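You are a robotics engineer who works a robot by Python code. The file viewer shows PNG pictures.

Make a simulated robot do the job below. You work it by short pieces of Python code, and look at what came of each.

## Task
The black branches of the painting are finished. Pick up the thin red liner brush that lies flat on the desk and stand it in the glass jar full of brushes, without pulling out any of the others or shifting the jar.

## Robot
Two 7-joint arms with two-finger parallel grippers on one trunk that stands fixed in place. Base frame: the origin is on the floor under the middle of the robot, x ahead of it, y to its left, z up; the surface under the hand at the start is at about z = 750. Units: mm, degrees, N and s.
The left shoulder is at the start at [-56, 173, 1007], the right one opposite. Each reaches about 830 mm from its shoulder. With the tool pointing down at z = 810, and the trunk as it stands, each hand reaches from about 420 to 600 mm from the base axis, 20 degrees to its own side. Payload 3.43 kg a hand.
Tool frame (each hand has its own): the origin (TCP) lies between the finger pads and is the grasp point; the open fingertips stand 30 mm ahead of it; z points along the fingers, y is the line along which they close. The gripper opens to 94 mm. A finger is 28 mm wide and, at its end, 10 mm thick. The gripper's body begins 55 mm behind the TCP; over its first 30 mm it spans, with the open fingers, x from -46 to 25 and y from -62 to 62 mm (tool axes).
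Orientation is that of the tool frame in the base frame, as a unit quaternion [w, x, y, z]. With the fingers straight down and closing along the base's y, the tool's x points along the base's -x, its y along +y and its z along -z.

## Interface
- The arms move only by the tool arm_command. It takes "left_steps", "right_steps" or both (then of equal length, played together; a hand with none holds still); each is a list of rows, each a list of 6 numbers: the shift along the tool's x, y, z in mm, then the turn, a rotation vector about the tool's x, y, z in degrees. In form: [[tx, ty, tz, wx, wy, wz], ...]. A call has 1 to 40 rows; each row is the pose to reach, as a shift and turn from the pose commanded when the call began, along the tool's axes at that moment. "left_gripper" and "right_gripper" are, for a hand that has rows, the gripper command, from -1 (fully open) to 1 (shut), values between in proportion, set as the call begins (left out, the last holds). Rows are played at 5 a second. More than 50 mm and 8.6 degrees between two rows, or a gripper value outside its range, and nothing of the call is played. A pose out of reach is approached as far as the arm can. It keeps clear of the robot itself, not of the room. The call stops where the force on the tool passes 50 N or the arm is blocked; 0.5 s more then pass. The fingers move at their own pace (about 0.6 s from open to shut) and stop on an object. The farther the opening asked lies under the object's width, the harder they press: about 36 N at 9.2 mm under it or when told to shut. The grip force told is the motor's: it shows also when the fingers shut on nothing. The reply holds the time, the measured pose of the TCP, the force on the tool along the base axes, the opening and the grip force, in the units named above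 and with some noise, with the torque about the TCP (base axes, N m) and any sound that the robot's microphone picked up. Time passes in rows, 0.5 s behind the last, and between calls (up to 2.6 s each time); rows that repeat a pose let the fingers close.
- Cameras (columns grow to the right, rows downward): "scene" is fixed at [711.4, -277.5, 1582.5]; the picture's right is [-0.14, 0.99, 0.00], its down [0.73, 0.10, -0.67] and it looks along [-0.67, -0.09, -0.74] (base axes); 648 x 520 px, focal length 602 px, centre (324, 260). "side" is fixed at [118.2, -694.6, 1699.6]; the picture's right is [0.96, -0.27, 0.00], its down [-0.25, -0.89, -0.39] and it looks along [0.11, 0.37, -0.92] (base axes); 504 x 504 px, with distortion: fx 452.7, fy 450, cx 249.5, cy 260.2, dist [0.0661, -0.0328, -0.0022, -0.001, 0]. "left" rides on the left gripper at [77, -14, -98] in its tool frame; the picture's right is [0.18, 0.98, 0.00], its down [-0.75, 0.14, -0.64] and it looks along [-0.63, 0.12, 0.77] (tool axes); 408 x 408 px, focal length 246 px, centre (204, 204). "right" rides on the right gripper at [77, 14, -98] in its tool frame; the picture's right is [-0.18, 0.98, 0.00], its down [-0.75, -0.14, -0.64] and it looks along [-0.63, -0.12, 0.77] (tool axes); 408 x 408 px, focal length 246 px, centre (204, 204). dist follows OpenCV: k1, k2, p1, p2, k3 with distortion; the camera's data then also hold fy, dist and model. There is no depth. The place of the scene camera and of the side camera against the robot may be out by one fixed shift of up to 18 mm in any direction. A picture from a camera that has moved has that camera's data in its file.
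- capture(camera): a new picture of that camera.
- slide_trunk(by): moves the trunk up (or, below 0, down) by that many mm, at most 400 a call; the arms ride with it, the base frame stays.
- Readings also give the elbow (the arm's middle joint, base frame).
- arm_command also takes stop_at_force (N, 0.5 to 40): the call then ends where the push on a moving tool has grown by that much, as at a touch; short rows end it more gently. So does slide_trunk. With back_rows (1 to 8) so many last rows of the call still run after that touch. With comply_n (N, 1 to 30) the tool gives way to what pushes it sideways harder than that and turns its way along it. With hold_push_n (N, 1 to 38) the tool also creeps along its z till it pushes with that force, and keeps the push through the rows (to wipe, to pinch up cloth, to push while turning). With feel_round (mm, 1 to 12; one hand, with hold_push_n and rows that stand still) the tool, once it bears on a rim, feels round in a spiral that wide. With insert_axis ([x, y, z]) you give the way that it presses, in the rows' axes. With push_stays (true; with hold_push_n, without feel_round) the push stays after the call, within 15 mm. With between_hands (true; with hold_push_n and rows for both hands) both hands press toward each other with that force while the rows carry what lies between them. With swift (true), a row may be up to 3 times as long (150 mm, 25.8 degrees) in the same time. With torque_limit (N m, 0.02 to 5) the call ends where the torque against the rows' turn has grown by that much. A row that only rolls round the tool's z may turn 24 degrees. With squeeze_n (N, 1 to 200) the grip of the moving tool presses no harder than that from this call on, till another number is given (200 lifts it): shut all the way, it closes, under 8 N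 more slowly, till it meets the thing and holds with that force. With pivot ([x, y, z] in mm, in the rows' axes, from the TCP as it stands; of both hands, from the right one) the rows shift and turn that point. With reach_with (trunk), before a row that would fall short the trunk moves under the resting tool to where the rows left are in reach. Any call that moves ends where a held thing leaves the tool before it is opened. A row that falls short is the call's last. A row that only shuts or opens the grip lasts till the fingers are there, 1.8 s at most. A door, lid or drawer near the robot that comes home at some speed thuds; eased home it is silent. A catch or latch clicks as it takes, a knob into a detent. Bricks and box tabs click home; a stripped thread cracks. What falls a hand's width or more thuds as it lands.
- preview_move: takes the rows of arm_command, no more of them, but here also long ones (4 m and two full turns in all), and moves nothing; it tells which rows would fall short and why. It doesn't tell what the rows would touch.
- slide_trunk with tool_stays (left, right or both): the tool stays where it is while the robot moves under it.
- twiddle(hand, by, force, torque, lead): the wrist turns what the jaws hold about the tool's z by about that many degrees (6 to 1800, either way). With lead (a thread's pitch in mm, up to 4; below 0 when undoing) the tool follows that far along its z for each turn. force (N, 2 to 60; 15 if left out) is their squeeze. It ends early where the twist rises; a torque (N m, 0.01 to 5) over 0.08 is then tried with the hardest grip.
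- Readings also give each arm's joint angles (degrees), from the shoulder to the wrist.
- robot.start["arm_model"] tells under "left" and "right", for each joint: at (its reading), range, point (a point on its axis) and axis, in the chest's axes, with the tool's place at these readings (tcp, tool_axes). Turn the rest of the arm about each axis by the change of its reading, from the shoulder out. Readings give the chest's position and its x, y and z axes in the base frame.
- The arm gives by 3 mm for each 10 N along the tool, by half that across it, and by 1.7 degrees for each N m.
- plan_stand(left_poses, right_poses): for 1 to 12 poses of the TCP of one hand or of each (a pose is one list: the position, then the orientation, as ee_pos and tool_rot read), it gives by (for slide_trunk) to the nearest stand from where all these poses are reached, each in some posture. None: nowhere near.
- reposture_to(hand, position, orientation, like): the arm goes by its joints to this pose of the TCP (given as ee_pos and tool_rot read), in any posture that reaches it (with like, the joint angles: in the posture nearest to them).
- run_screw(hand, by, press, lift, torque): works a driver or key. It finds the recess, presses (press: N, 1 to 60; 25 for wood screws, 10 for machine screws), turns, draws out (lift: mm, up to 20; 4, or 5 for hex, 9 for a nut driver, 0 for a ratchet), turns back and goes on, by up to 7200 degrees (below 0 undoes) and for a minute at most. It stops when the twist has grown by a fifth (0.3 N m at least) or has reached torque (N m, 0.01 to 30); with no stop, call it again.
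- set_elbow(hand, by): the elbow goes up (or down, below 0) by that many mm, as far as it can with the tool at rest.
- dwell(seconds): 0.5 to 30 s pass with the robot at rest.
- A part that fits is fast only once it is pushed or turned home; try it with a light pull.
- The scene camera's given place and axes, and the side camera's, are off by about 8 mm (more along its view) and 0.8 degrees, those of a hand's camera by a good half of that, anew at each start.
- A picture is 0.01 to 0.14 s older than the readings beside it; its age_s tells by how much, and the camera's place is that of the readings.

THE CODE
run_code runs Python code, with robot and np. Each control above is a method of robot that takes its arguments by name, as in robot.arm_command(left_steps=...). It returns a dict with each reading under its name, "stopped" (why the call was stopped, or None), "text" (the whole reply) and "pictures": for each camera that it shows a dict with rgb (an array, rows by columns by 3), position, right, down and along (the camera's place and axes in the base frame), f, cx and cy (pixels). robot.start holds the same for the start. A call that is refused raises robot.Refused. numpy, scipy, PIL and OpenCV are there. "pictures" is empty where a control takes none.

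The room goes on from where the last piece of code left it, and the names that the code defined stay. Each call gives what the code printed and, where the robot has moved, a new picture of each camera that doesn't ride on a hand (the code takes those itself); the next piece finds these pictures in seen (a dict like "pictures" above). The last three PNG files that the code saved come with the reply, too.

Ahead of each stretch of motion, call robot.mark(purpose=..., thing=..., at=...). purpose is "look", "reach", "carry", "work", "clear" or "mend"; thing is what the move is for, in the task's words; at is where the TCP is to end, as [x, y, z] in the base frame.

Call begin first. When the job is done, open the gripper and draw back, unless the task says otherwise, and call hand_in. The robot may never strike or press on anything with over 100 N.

Request:
begin()

```text
The code runs in /workdir/runs/start0.
clock: 0.0
left_ee_pos: [358.6, -54.8, 1064.8]
left_tool_rot: [0.0, 0.0, 1.0, 0.0]
left_wrist_force: [0.2, 0.1, 0.0]
left_wrist_torque: [0.01, 0.03, 0.0]
left_width: 94.0
left_grip_force: 0.1
left_joint angles: [-43.6, 31.3, -4.3, 72.5, -18.4, 83.3, 41.7]
left_elbow: [126.2, 135.3, 1272.2]
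right_ee_pos: [61.5, -526.3, 968.7]
right_tool_rot: [0.0, 0.0, 1.0, 0.0]
right_wrist_force: [0.0, 0.3, -0.4]
right_wrist_torque: [-0.03, -0.01, -0.02]
right_width: 93.8
right_grip_force: 0.0
right_joint angles: [59.3, -8.7, -10.2, 111.8, -0.9, 55.2, -70.7]
right_elbow: [-25.4, -273.9, 1314.0]
trunk travel left (down, up): [-284.0, 52.0]
chest position: [-86.7, -0.5, 1012.2]
chest axes: [[0.9902, 0.0002, -0.1396], [-0.0002, 1.0, 0.0], [0.1396, 0.0, 0.9902]]
at 0 s; pictures: scene, side
```

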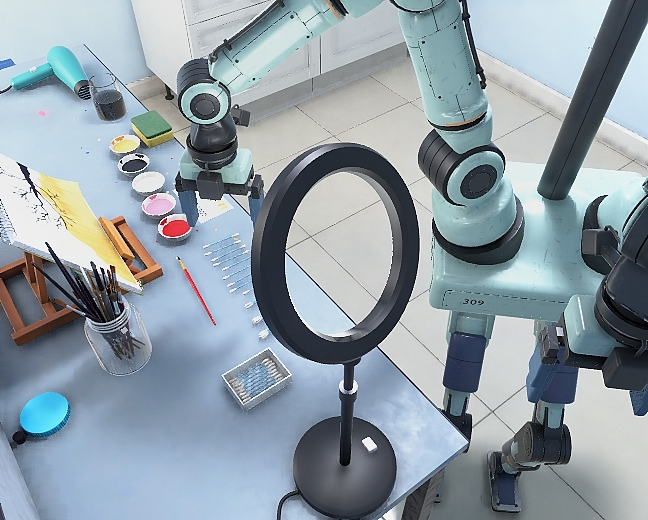

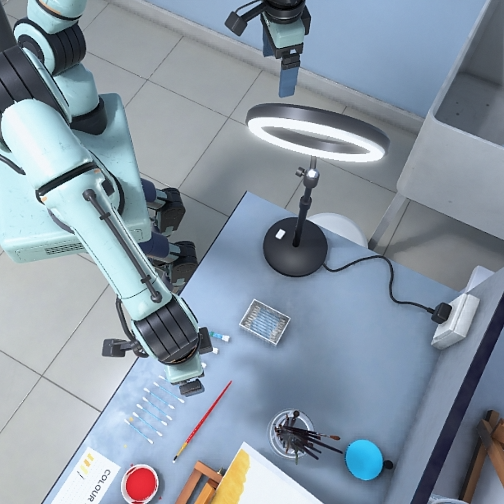

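```python
import numpy as np, cv2
from PIL import Image
print(robot.start.keys())
P={}
for c in ['scene','side','right','left']:
    r=robot.capture(camera=c)
    p=r['pictures'][c]
    P[c]=p
    print(c,{k:v for k,v in p.items() if k!='rgb'})
def up(img,s,name,box=None):
    if box: img=img[box[1]:box[3],box[0]:box[2]]
    Image.fromarray(cv2.resize(img,None,fx=s,fy=s,interpolation=cv2.INTER_CUBIC)).save(name)
up(P['scene']['rgb'],4,'a.png',(20,180,300,420))
up(P['side']['rgb'],4,'b.png',(130,310,400,504))
up(P['right']['rgb'],2.5,'c.png')
print(robot.start['arm_model'])
```

```text
dict_keys(['stopped', 'text', 'clock', 'left_ee_pos', 'left_tool_rot', 'left_wrist_force', 'left_wrist_torque', 'left_width', 'left_grip_force', 'left_joint angles', 'left_elbow', 'right_ee_pos', 'right_tool_rot', 'right_wrist_force', 'right_wrist_torque', 'right_width', 'right_grip_force', 'right_joint angles', 'right_elbow', 'trunk travel left (down, up)', 'chest position', 'chest axes', 'pictures', 'arm_model'])
scene {'position': array([ 711.4, -277.5, 1582.5]), 'right': array([-0.1373,  0.9905,  0.    ]), 'down': array([ 0.7316,  0.1014, -0.6742]), 'along': array([-0.6678, -0.0925, -0.7385]), 'f': 601.9, 'cx': 324.0, 'cy': 260.0, 'age_s': 0.109}
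side {'position': array([ 118.2, -694.6, 1699.6]), 'right': array([ 0.9618, -0.2736,  0.    ]), 'down': array([-0.2524, -0.8872, -0.3862]), 'along': array([ 0.1057,  0.3715, -0.9224]), 'f': 452.7, 'cx': 249.5, 'cy': 260.2, 'fy': 450.0, 'dist': array([ 0.0661, -0.0328, -0.0022, -0.001 ,  0.    ]), 'model': 'radial', 'age_s': 0.091}
right {'position': array([ -14.7, -511.3, 1067.1]), 'right': array([ 0.1858,  0.9826, -0.0022]), 'down': array([ 0.7526, -0.1408,  0.6432]), 'along': array([ 0.6317, -0.1211, -0.7657]), 'f': 246.1, 'cx': 204.0, 'cy': 204.0, 'age_s': 0.1}
left {'position': array([ 282.2,  -68.7, 1162.7]), 'right': array([-1.850e-01,  9.827e-01, -5.000e-04]), 'down': array([0.7533, 0.1422, 0.6422]), 'along': array([ 0.6312,  0.1184, -0.7665]), 'f': 246.1, 'cx': 204.0, 'cy': 204.0, 'age_s': 0.103}
{'left': {'at': [-43.55, 31.29, -4.28, 72.51, -18.41, 83.31, 41.66], 'range': [[-129.0, 129.0], [-84.0, 118.0], [-147.0, 147.0], [2.0, 147.0], [-164.0, 164.0], [-115.0, 115.0], [-172.0, 172.0]], 'point': [[30.0, 119.2, -148.5], [30.0, 173.4, 0.0], [66.4, 169.3, 89.5], [175.1, 135.5, 287.6], [252.2, 78.4, 321.1], [404.3, -55.2, 318.7], [414.1, -55.2, 249.4]], 'axis': [[0.0, 0.3429, 0.9394], [0.689, 0.6808, -0.2485], [-0.3764, 0.0431, -0.9255], [0.6409, 0.7335, -0.2265], [-0.7512, 0.66, 0.0115], [0.658, 0.7473, 0.0928], [-0.1398, 0.0002, 0.9902]], 'slides': [False, False, False, False, False, False, False], 'tcp': [432.9, -55.2, 115.7], 'tool_axes': [[-0.9902, -0.0003, -0.1398], [-0.0003, 1.0, -0.0002], [0.1398, -0.0002, -0.9902]]}, 'right': {'at': [59.33, -8.67, -10.2, 111.79, -0.94, 55.22, -70.73], 'range': [[-129.0, 129.0], [-84.0, 118.0], [-147.0, 147.0], [2.0, 147.0], [-164.0, 164.0], [-115.0, 115.0], [-172.0, 172.0]], 'point': [[30.0, -119.2, -148.5], [30.0, -173.4,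 0.0], [22.6, -194.4, 94.1], [17.4, -276.2, 307.4], [52.5, -369.3, 286.9], [123.0, -526.2, 180.3], [132.7, -526.2, 111.0]], 'axis': [[0.0, 0.3429, -0.9394], [0.8602, 0.4791, 0.1749], [-0.0769, -0.2171, 0.9731], [0.9358, 0.321, 0.1456], [0.348, -0.7754, -0.527], [0.9348, 0.3299, 0.1318], [0.1396, 0.0, -0.9902]], 'slides': [False, False, False, False, False, False, False], 'tcp': [151.6, -526.2, -22.7], 'tool_axes': [[-0.9902, 0.0001, -0.1396], [0.0001, 1.0, 0.0], [0.1396, 0.0, -0.9902]]}}
at 0 s; pictures: a.png, b.png, c.png
```

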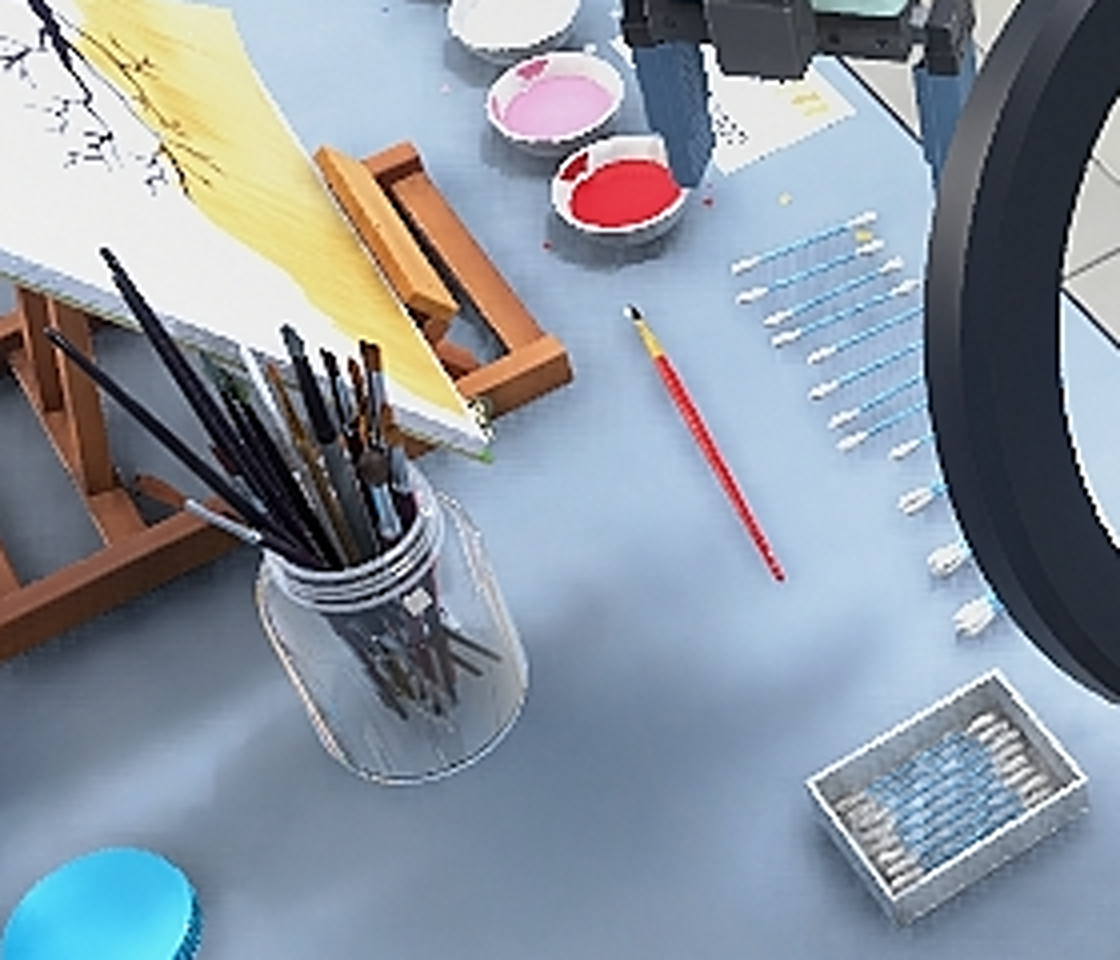

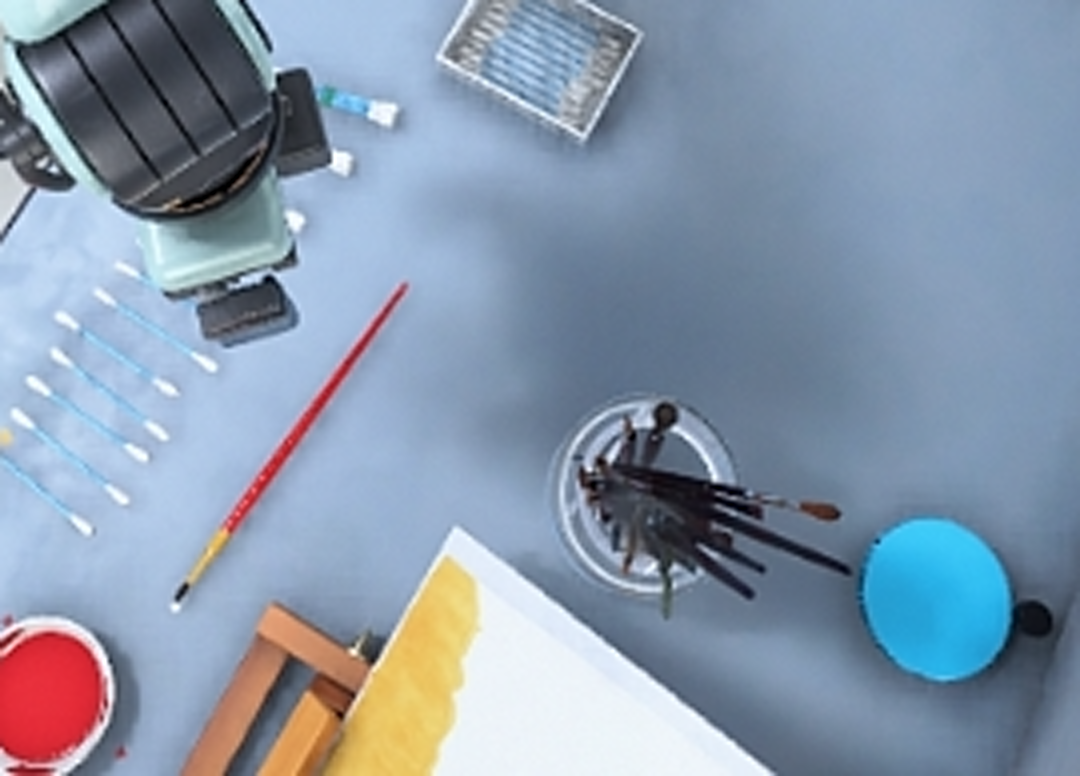

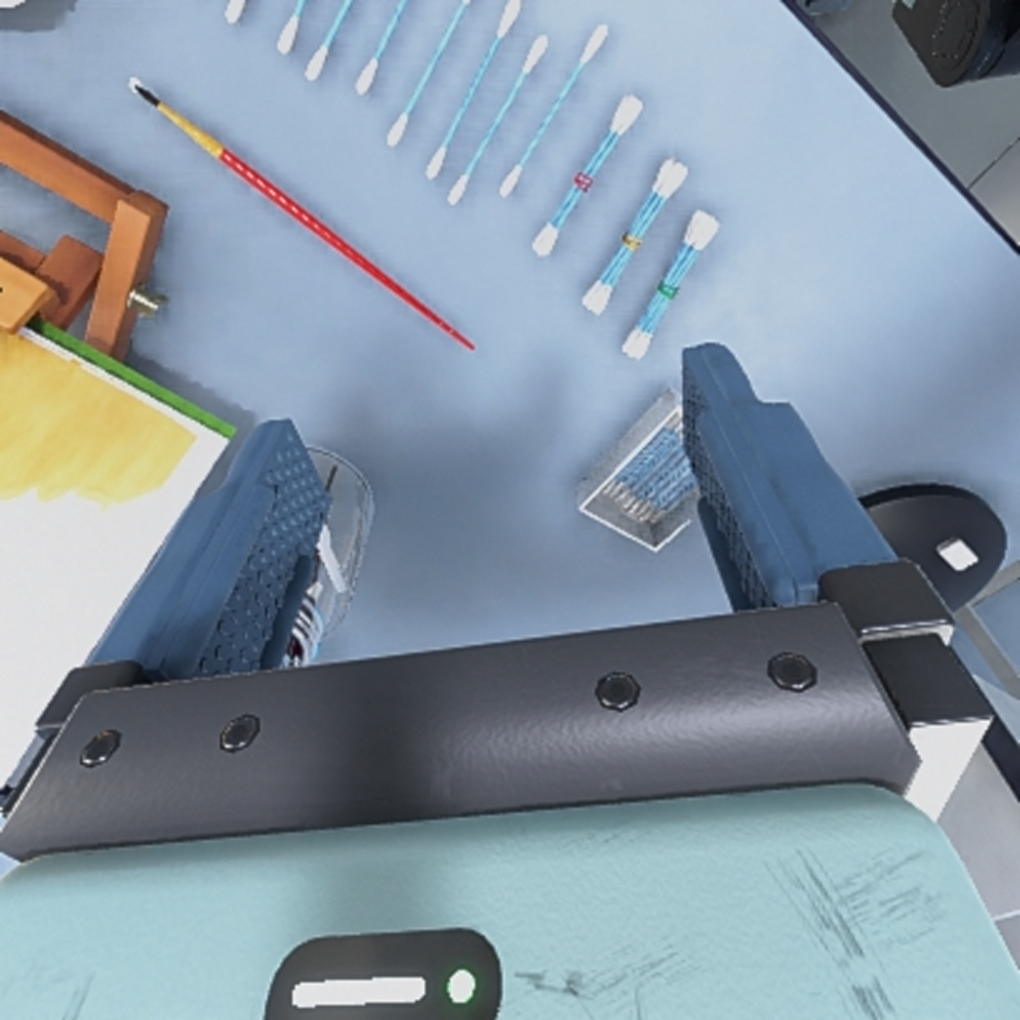

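```python
from scipy.spatial.transform import Rotation as Rot
def ray(p,u,v):
    if 'dist' in p:
        K=np.array([[p['f'],0,p['cx']],[0,p['fy'],p['cy']],[0,0,1]])
        x,y=cv2.undistortPoints(np.array([[[u,v]]],float),K,np.array(p['dist']))[0,0]
    else:
        x,y=(u-p['cx'])/p['f'],(v-p['cy'])/p['f']
    d=p['along']+x*p['right']+y*p['down']
    return np.array(p['position'],float),d/np.linalg.norm(d)
def proj(p,X):
    d=np.atleast_2d(np.array(X,float))-p['position']
    c=np.stack([d@p['right'],d@p['down'],d@p['along']],1)
    if 'dist' in p:
        K=np.array([[p['f'],0,p['cx']],[0,p['fy'],p['cy']],[0,0,1]])
        return cv2.projectPoints(c,np.zeros(3),np.zeros(3),K,np.array(p['dist']))[0][:,0].squeeze()
    return (c[:,:2]/c[:,2:]*p['f']+[p['cx'],p['cy']]).squeeze()
def onz(p,u,v,z):
    o,d=ray(p,u,v); return o+d*(z-o[2])/d[2]
def tri(obs):
    A=np.zeros((3,3));b=np.zeros(3);R=[]
    for p,u,v in obs:
        o,d=ray(p,u,v);M=np.eye(3)-np.outer(d,d);A+=M;b+=M@o;R.append((o,M))
    X=np.linalg.solve(A,b)
    return X.round(1),[round(float(np.linalg.norm(M@(X-o))),1) for o,M in R]
np.set_printoptions(suppress=True,precision=2)
sc=lambda x,y:(P['scene'],20+(x+.5)/4-.5,180+(y+.5)/4-.5)
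sd=lambda x,y:(P['side'],130+(x+.5)/4-.5,310+(y+.5)/4-.5)
rt=lambda x,y:(P['right'],(x+.5)/2.5-.5,(y+.5)/2.5-.5)
pts={'tip':[sc(629,308),sd(174,610),rt(132,81)],'ferr':[sc(658,356),sd(225,531),rt(220,153)],'end':[sc(782,581),sd(406,284),rt(474,349)],
'boxc':[sc(808,782),sd(583,139),rt(581,509)],'easelc':[sc(568,348),sd(275,603),rt(167,206)]}
for k,o in pts.items():
    print(k,tri(o),[onz(*q,754).round(0) for q in o])
    print('   ',tri(o[:2]),tri(o[1:]),tri(o[::2]))
up(P['scene']['rgb'],8,'a.png',(25,230,165,385))
up(P['side']['rgb'],11,'b.png',(255,395,350,475))
up(P['left']['rgb'],2,'c.png')
```

```text
tip (array([ -22.3, -671.7,  741.7]), [9.7, 5.9, 8.8]) [array([  -8., -655.,  754.]), array([ -26., -675.,  754.]), array([ -17., -673.,  754.])]
    (array([ -32.1, -671.4,  724.5]), [3.1, 3.1]) (array([ -21.1, -673.6,  756.2]), [4.5, 4.5]) (array([ -16.4, -666.6,  749.2]), [8.1, 8.1])
ferr (array([   9.6, -645.6,  747.1]), [8.6, 6.0, 8.5]) [array([  19., -633.,  754.]), array([   5., -648.,  754.]), array([  15., -650.,  754.])]
    (array([   0.7, -644.9,  730.7]), [2.1, 2.1]) (array([   9.8, -646.7,  765. ]), [4.1, 4.1]) (array([  14.5, -642.3,  752. ]), [7.6, 7.6])
end (array([ 124.5, -555.7,  742.8]), [8.0, 7.3, 8.2]) [array([ 135., -544.,  754.]), array([ 118., -560.,  754.]), array([ 127., -559.,  754.])]
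    (array([ 116.7, -554.5,  725.6]), [1.9, 1.9]) (array([ 119.3, -559.5,  766.9]), [2.9, 2.9]) (array([ 129.2, -553.6,  745.4]), [6.8, 6.8])
boxc (array([ 232.3, -512.1,  765.2]), [7.1, 8.3, 7.3]) [array([ 230., -508.,  754.]), array([ 226., -514.,  754.]), array([ 251., -515.,  754.])]
    (array([ 226.2, -511.3,  746.8]), [1.4, 1.4]) (array([ 223.3, -517. ,  784.8]), [2.8, 2.8]) (array([ 237.7, -509.7,  767.3]), [5.1, 5.1])
easelc (array([  24.4, -680.1,  759.2]), [6.5, 5.9, 5.1]) [array([  20., -676.,  754.]), array([  21., -685.,  754.]), array([  30., -685.,  754.])]
    (array([  17.7, -681.6,  748.6]), [4.0, 4.0]) (array([  25.3, -683.3,  760.3]), [4.4, 4.4]) (array([  28.4, -673.9,  766.3]), [3.6, 3.6])
at 0 s; pictures: a.png, b.png, c.png
```

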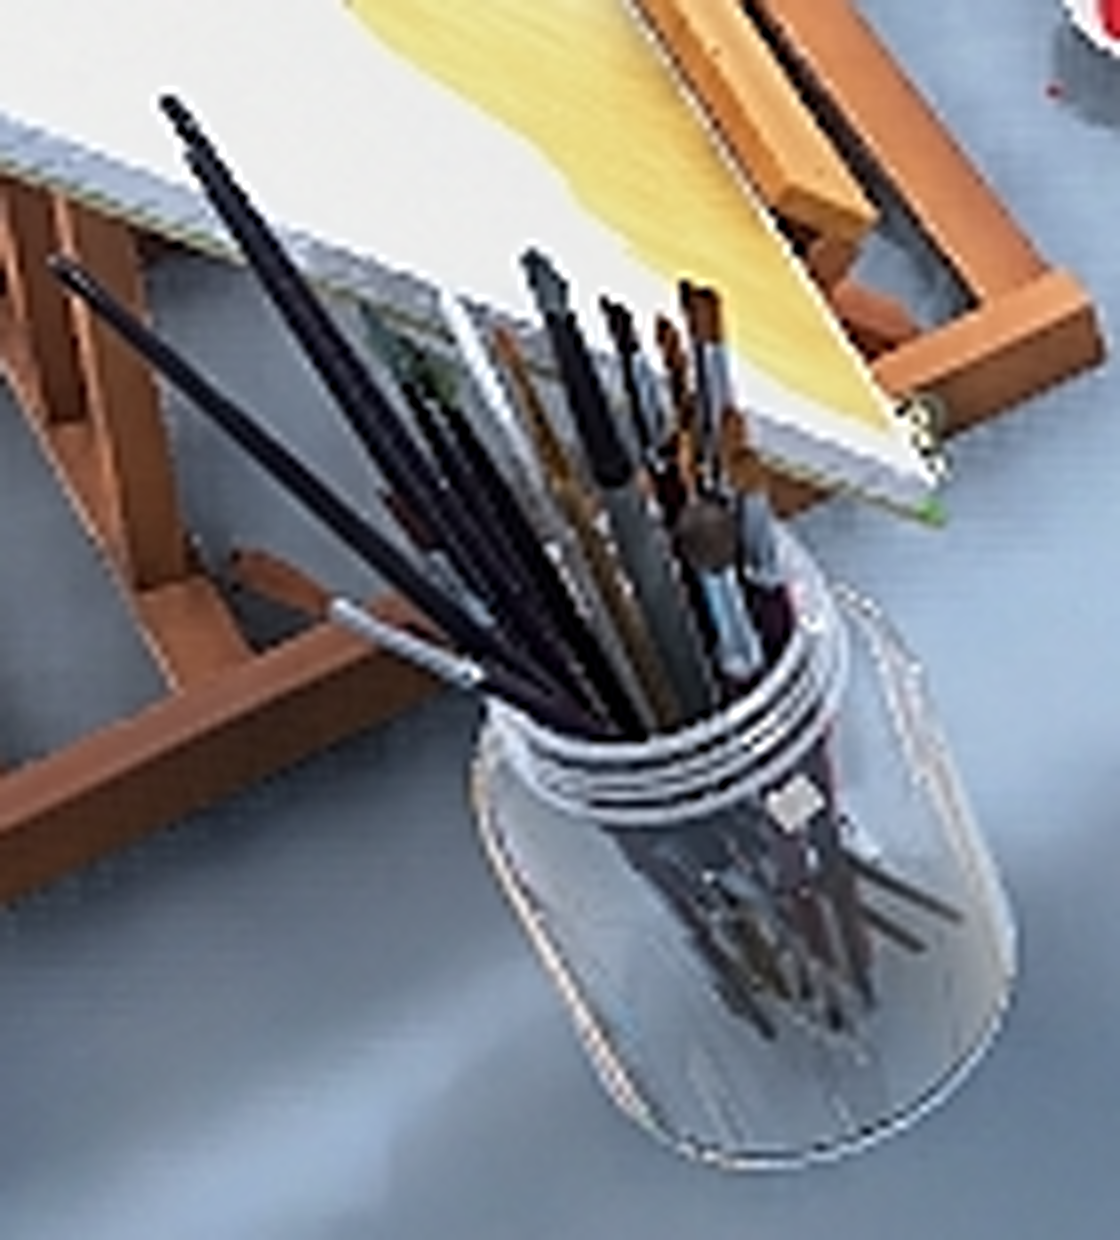

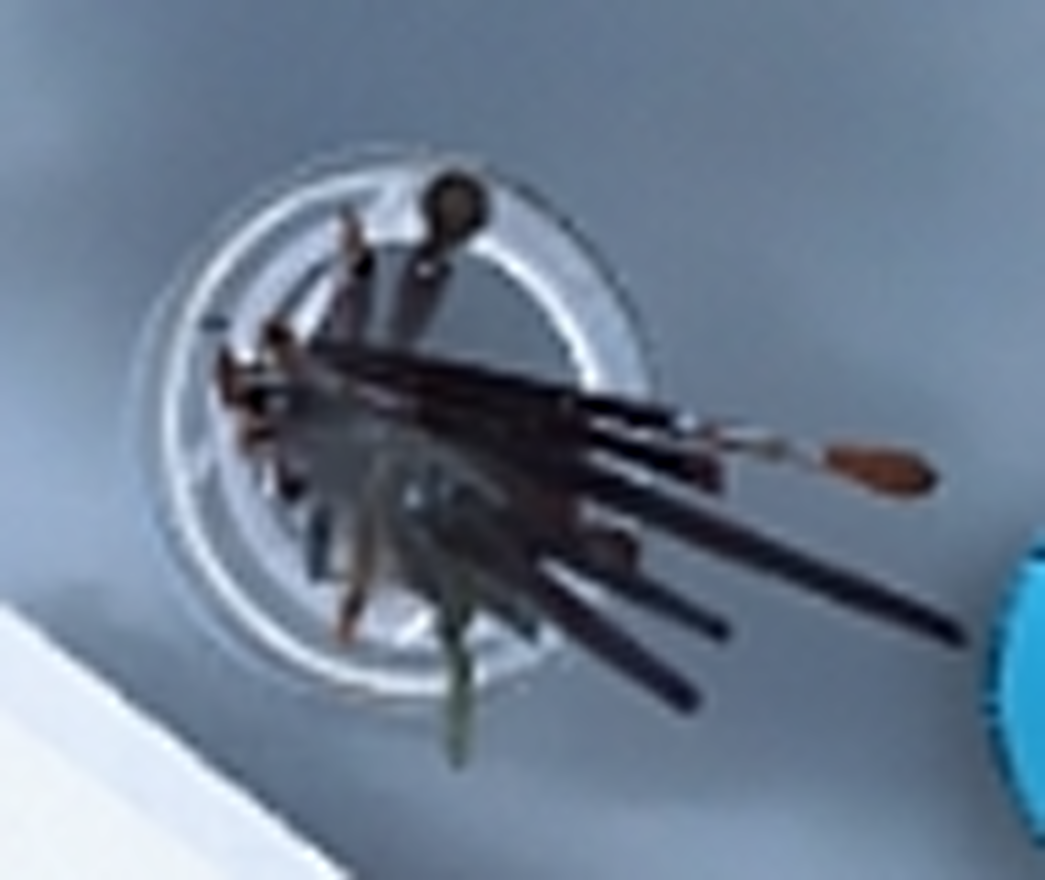

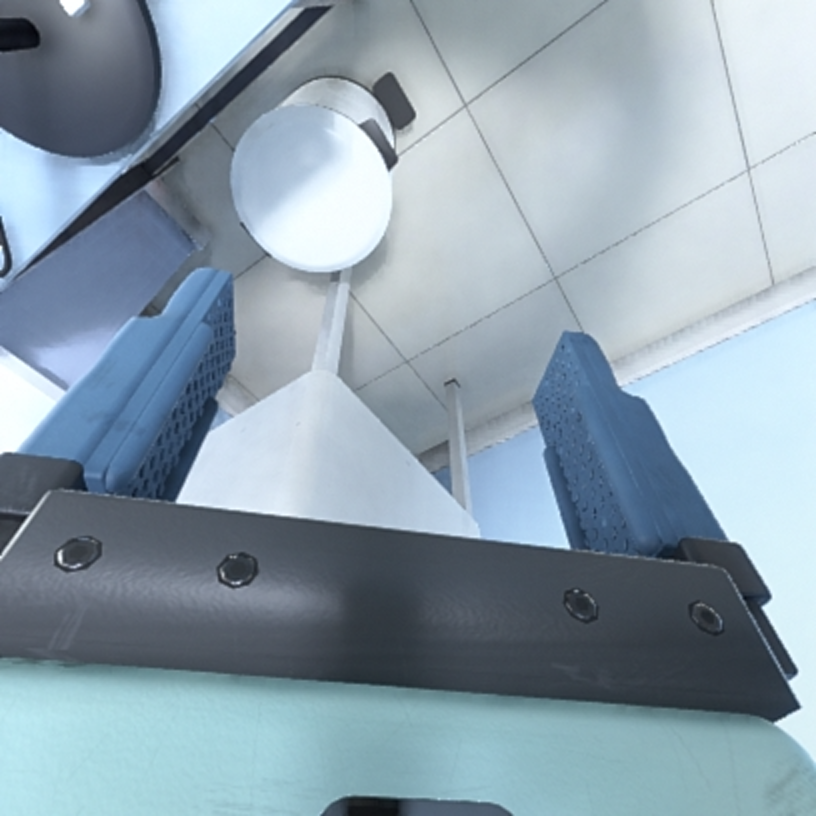

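```python
def cap(c,n=8):
    ims=[]
    for i in range(n):
        r=robot.capture(camera=c);p=r['pictures'][c];ims.append(p['rgb'].astype(float))
    p=dict(p);p['rgb']=np.mean(ims,0).round().astype(np.uint8);p['sd']=np.std(ims,0).mean()
    p['r']={k:v for k,v in r.items() if k!='pictures'}
    return p
for c in ['scene','side','right']:
    P[c]=cap(c);print(c,P[c]['sd'],P[c]['r'].get('clock'))
print(P['right']['r'])
up(P['scene']['rgb'],2,'a.png')
up(P['side']['rgb'],2.5,'b.png')
up(P['right']['rgb'],5,'c.png',(60,120,340,290))
```

```text
scene 0.6869749719898716 None
side 0.6902096745096779 None
right 7.063133140709986 None
{'stopped': None, 'text': 'taken', 'taken': ''}
at 0 s; pictures: a.png, b.png, c.png
```

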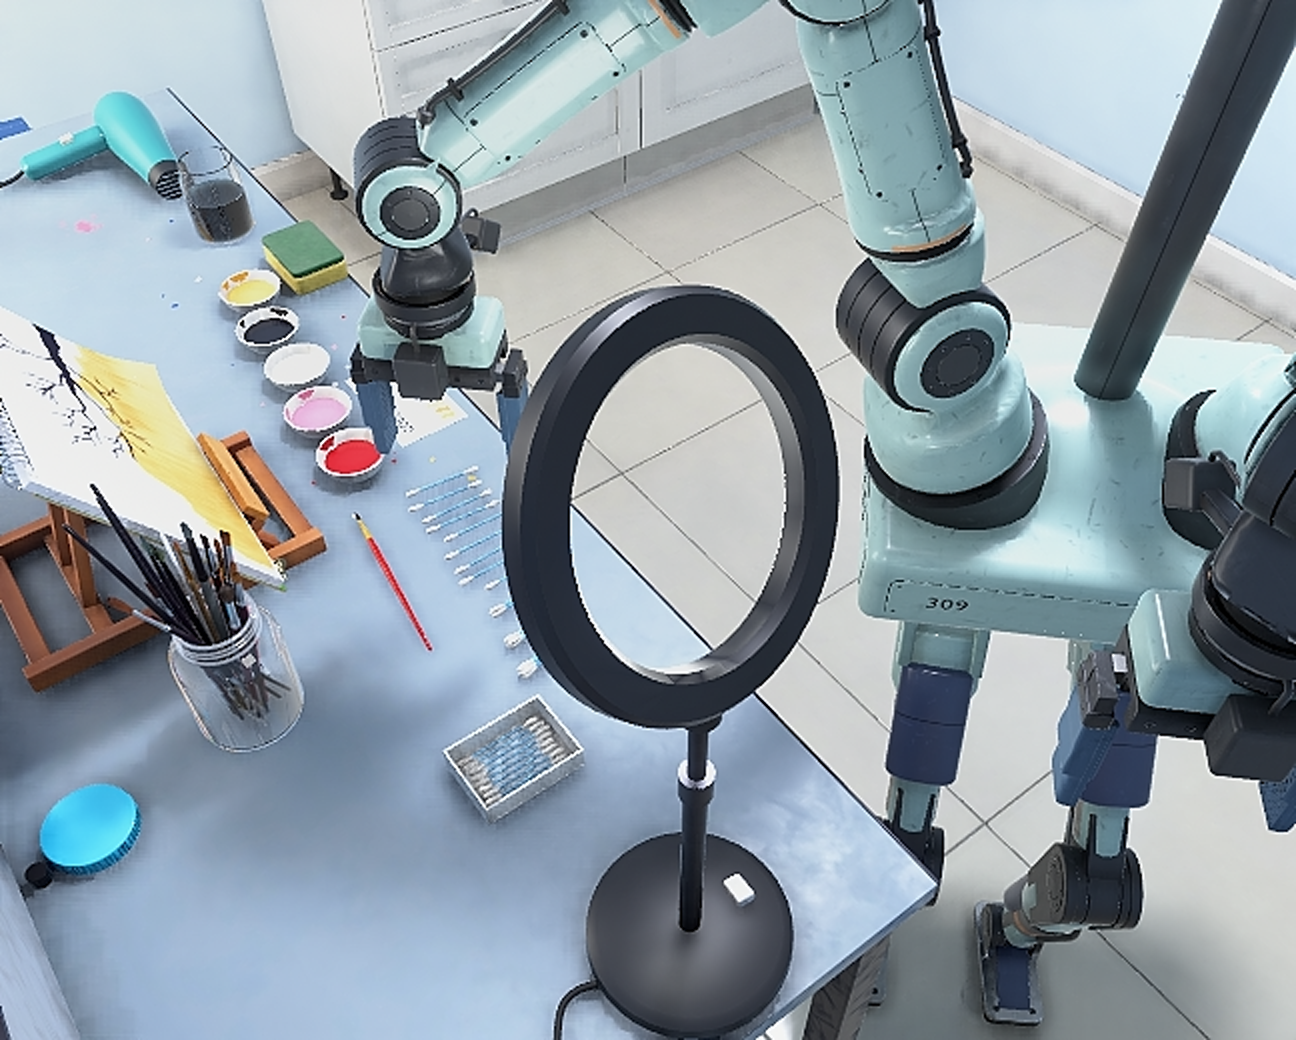

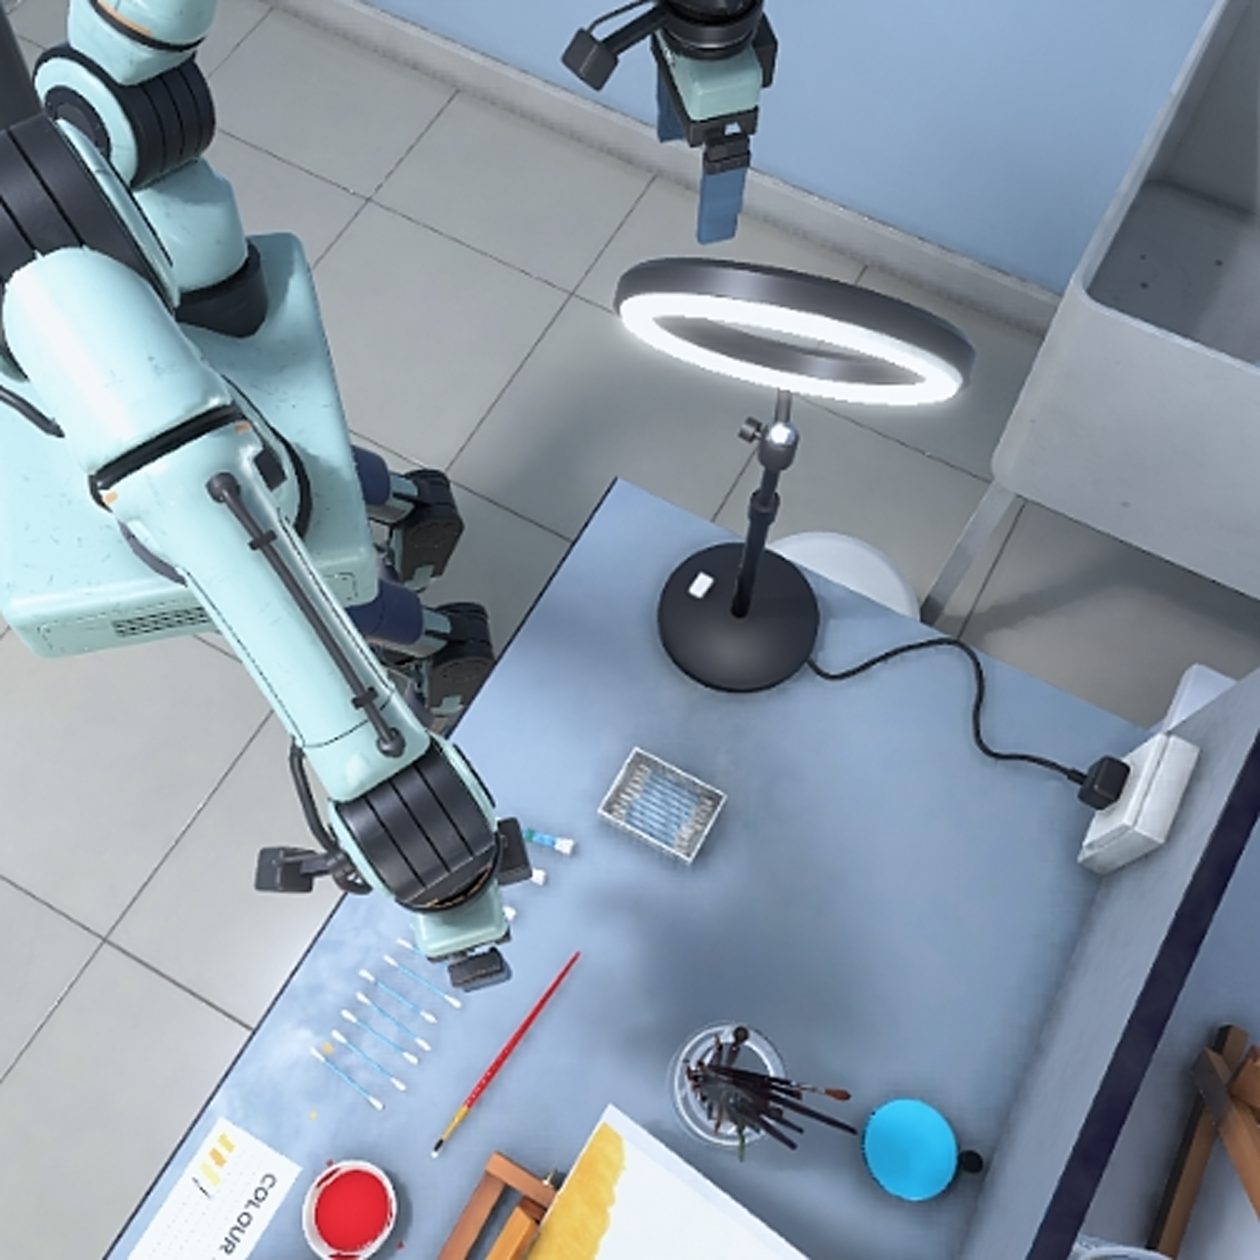

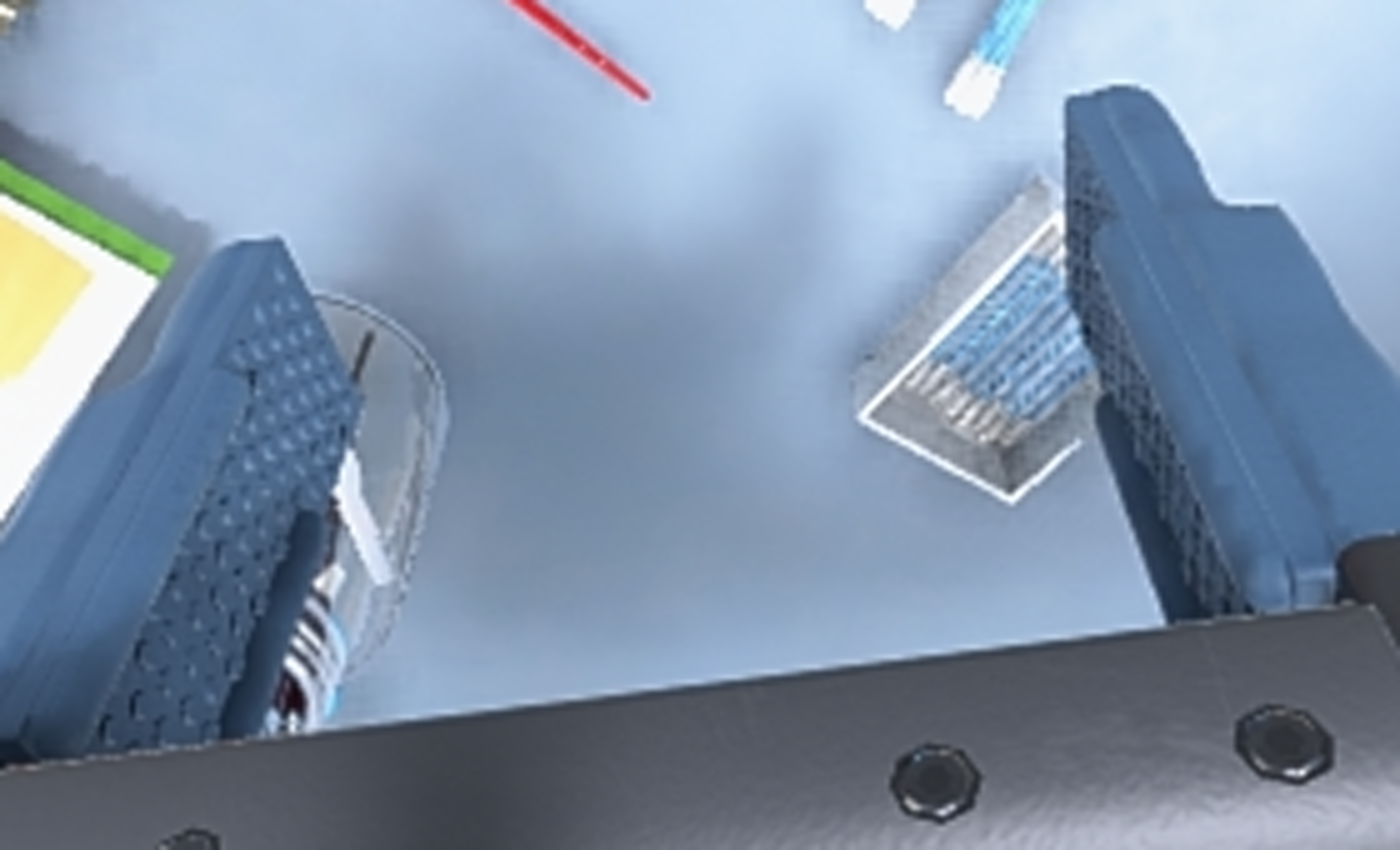

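```python
from PIL import ImageDraw
def grid(p,s,name,box,step=10,marks=None):
    img=p['rgb'][box[1]:box[3],box[0]:box[2]]
    im=Image.fromarray(cv2.resize(img,None,fx=s,fy=s,interpolation=cv2.INTER_CUBIC));d=ImageDraw.Draw(im)
    if step:
      for u in range(-(-box[0]//step)*step,box[2],step):
        x=(u-box[0]+.5)*s;d.line([x,0,x,8],fill='red');d.text((x+2,8),str(u),fill='red')
      for v in range(-(-box[1]//step)*step,box[3],step):
        y=(v-box[1]+.5)*s;d.line([0,y,8,y],fill='red');d.text((10,y-4),str(v),fill='red')
    if marks is not None:
        for m in np.atleast_2d(marks):
            x=(m[0]-box[0]+.5)*s-.5;y=(m[1]-box[1]+.5)*s-.5
            d.ellipse([x-2,y-2,x+2,y+2],fill='lime')
    im.save(name)
grid(P['scene'],6,'a.png',(130,200,310,420))
grid(P['side'],6,'b.png',(100,290,300,504))
grid(P['right'],4,'c.png',(0,0,300,230))
```

```text
at 0 s; pictures: a.png, b.png, c.png
```

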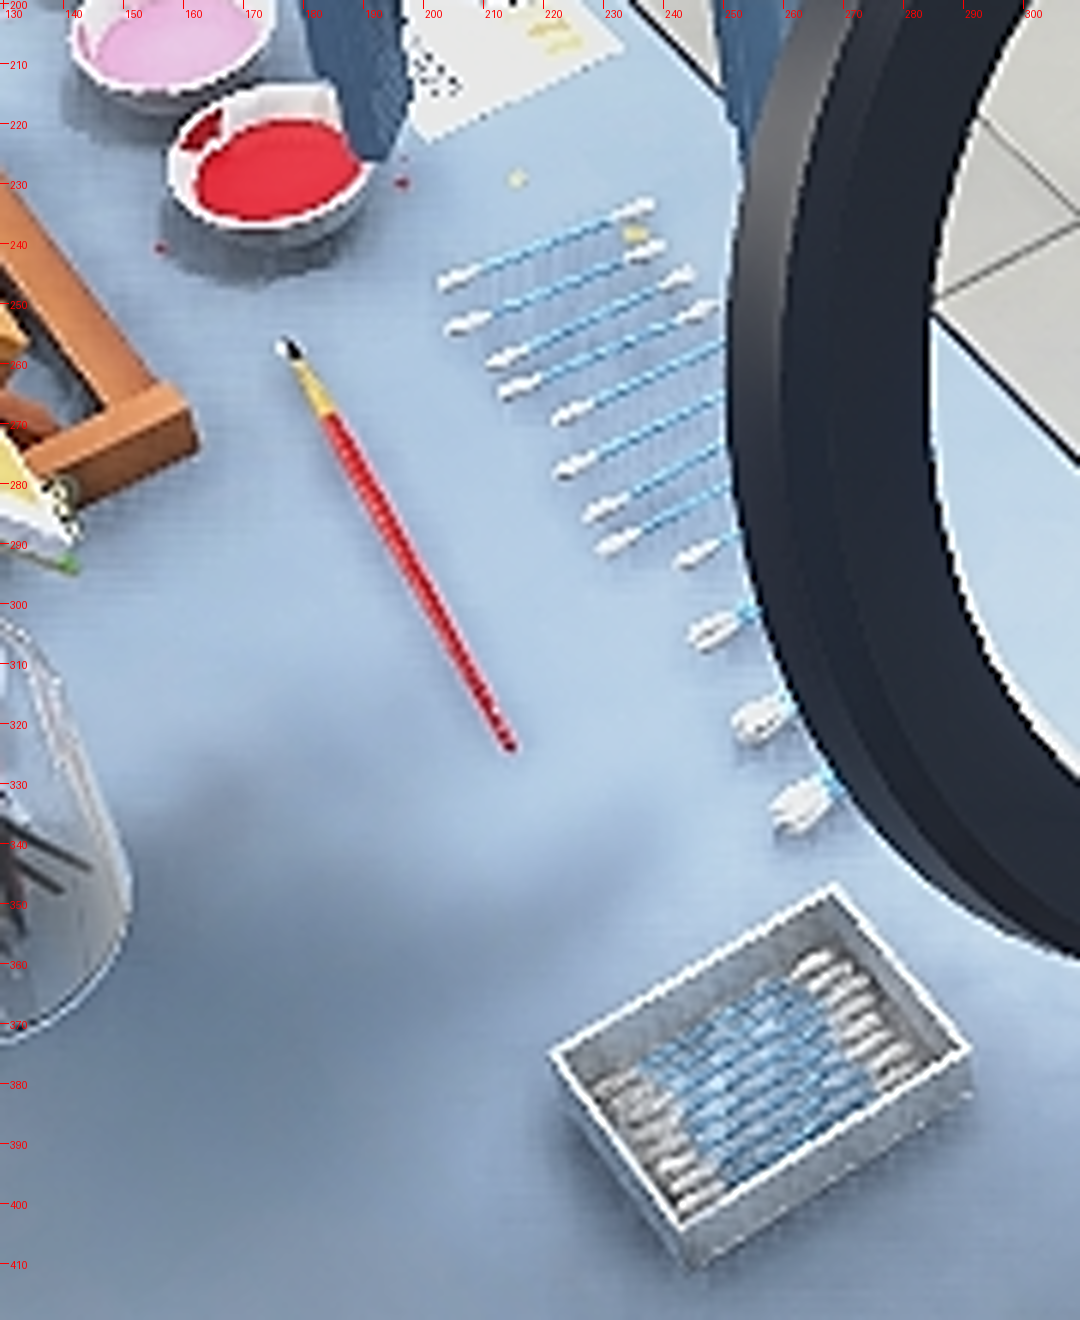

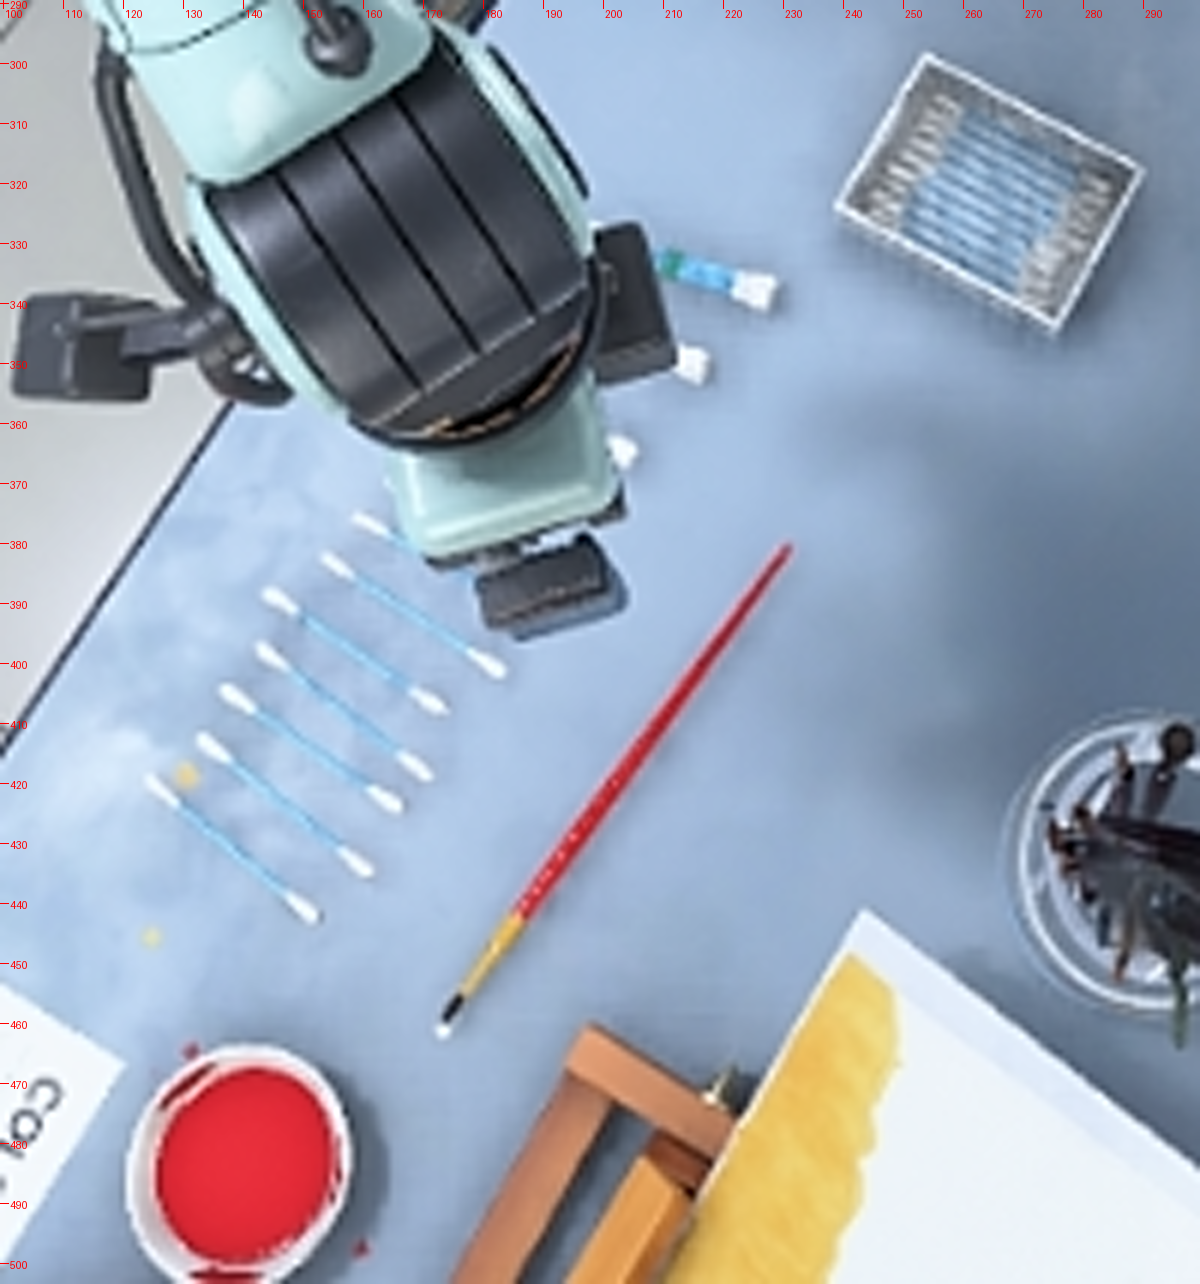

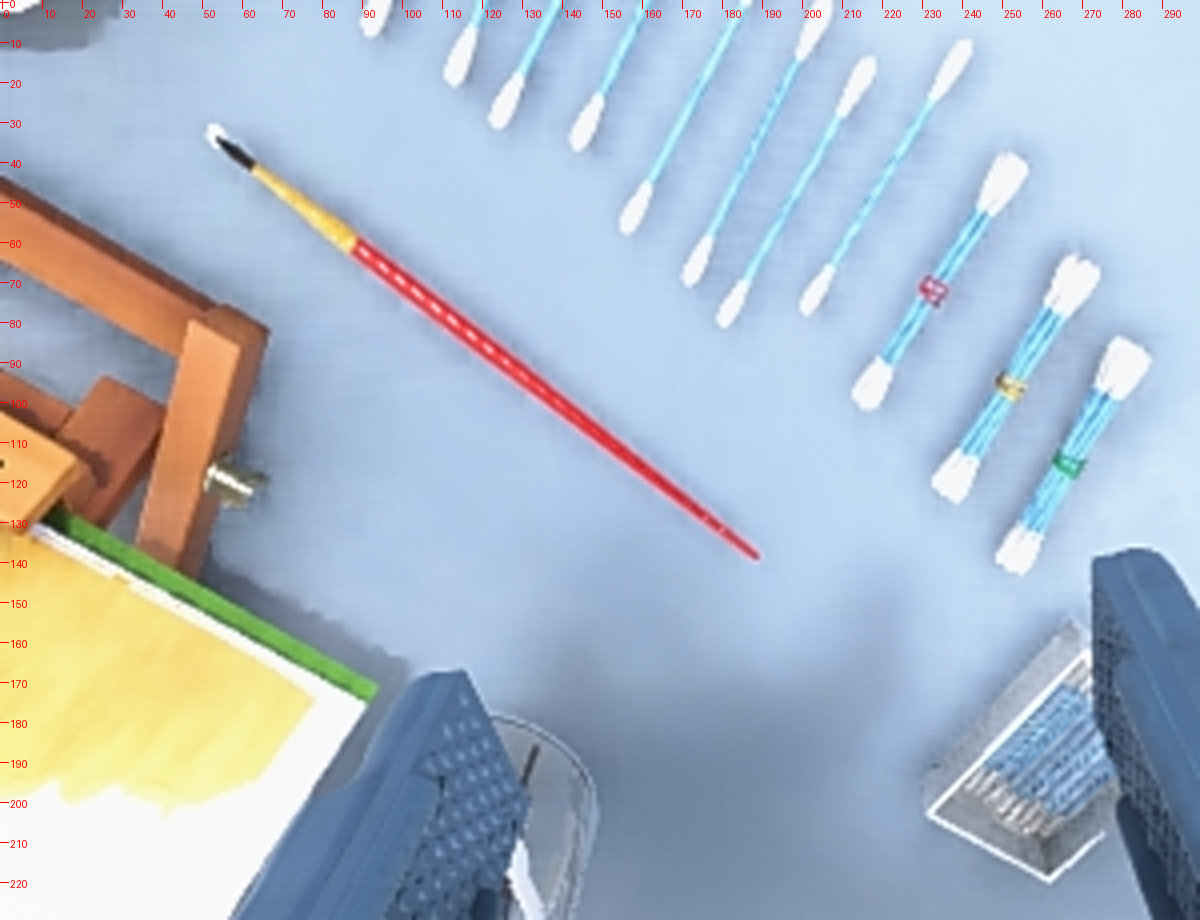

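```python
from scipy.optimize import least_squares
def z_(c,x0,y0,s): return lambda x,y:(c,x0+(x+.5)/s-.5,y0+(y+.5)/s-.5)
A=z_('scene',130,200,6);B=z_('side',100,290,6);C=z_('right',0,0,4)
A2=z_('scene',0,0,2);B2=z_('side',0,0,2.5);C2=z_('right',0,0,2.5);L2=z_('left',0,0,2)
OB={
'white':([A(283,345),B(444,1030),C(214,134)],751),
'ferr':([A(328,416),B(517,916),C(356,246)],754),
'end':([A(513,750),B(790,545),C(759,558)],752),
'sw2':([A(465,323),B(357,863),C(460,60)],752.5),
'sw3':([A(505,358),B(386,799),C(506,103)],752.5),
'sw4':([A(518,388),B(417,766),C(586,125)],752.5),
'sw5':([A(571,412),B(431,703),C(635,209)],752.5),
'sw6':([A(573,466),B(489,664),C(697,262)],752.5),
'y1':([A(517,179),B(151,937)],750),
'y2':([A(635,234),B(186,775)],750),
'r1':([A(402,183),B(191,1051)],750),
'r2':([A(160,248),B(361,1249)],750),
'b3':([A(801,807),B(756,290),C(1018,550)],756),
'bx1':([A(553,1055),B(1057,328),C(930,814)],None),
'bx2':([A(681,1226),B(1142,171),C(1049,880)],None),
'bx3':([A(968,1048),B(927,55)],None),
'bx4':([A(834,886),B(838,206)],None),
'sw':([A2(739,888),B2(701,585),C2(957,553)],None),
'corner':([A2(936,886),B2(617,478)],750),
}
for k,(o,z) in OB.items():
    print(k,[onz(P[c],u,v,z or 775).round(0) for c,u,v in o])
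```

```text
white [array([ -10., -657.,  751.]), array([ -25., -673.,  751.]), array([ -16., -675.,  751.])]
ferr [array([  19., -633.,  754.]), array([   4., -647.,  754.]), array([  15., -649.,  754.])]
end [array([ 133., -545.,  752.]), array([ 118., -560.,  752.]), array([ 128., -559.,  752.])]
sw2 [array([ -26., -602.,  752.]), array([ -42., -618.,  752.]), array([ -18., -604.,  752.])]
sw3 [array([ -13., -586.,  753.]), array([ -29., -601.,  752.]), array([  -8., -596.,  752.])]
sw4 [array([  -1., -579.,  752.]), array([ -17., -594.,  752.]), array([   0., -577.,  752.])]
sw5 [array([   6., -560.,  752.]), array([  -9., -576.,  752.]), array([  21., -570.,  752.])]
sw6 [array([  28., -554.,  752.]), array([  12., -569.,  752.]), array([  37., -556.,  752.])]
y1 [array([ -93., -604.,  750.]), array([-109., -621.,  750.])]
y2 [array([ -73., -559.,  750.]), array([ -90., -575.,  750.])]
r1 [array([ -86., -640.,  750.]), array([-103., -657.,  750.])]
r2 [array([ -46., -709.,  750.]), array([ -62., -726.,  750.])]
b3 [array([ 144., -459.,  756.]), array([ 129., -472.,  756.]), array([ 139., -473.,  756.])]
bx1 [array([ 242., -502.,  775.]), array([ 224., -518.,  775.]), array([ 233., -514.,  775.])]
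bx2 [array([ 286., -458.,  775.]), array([ 270., -473.,  775.]), array([ 277., -471.,  775.])]
bx3 [array([ 226., -397.,  775.]), array([ 209., -411.,  775.])]
bx4 [array([ 181., -441.,  775.]), array([ 164., -456.,  775.])]
sw [array([ 323., -266.,  775.]), array([ 309., -278.,  775.]), array([ 316., -276.,  775.])]
corner [array([ 289., -123.,  750.]), array([ 270., -134.,  750.])]
at 0 s; pictures: none, as the robot has not moved
```

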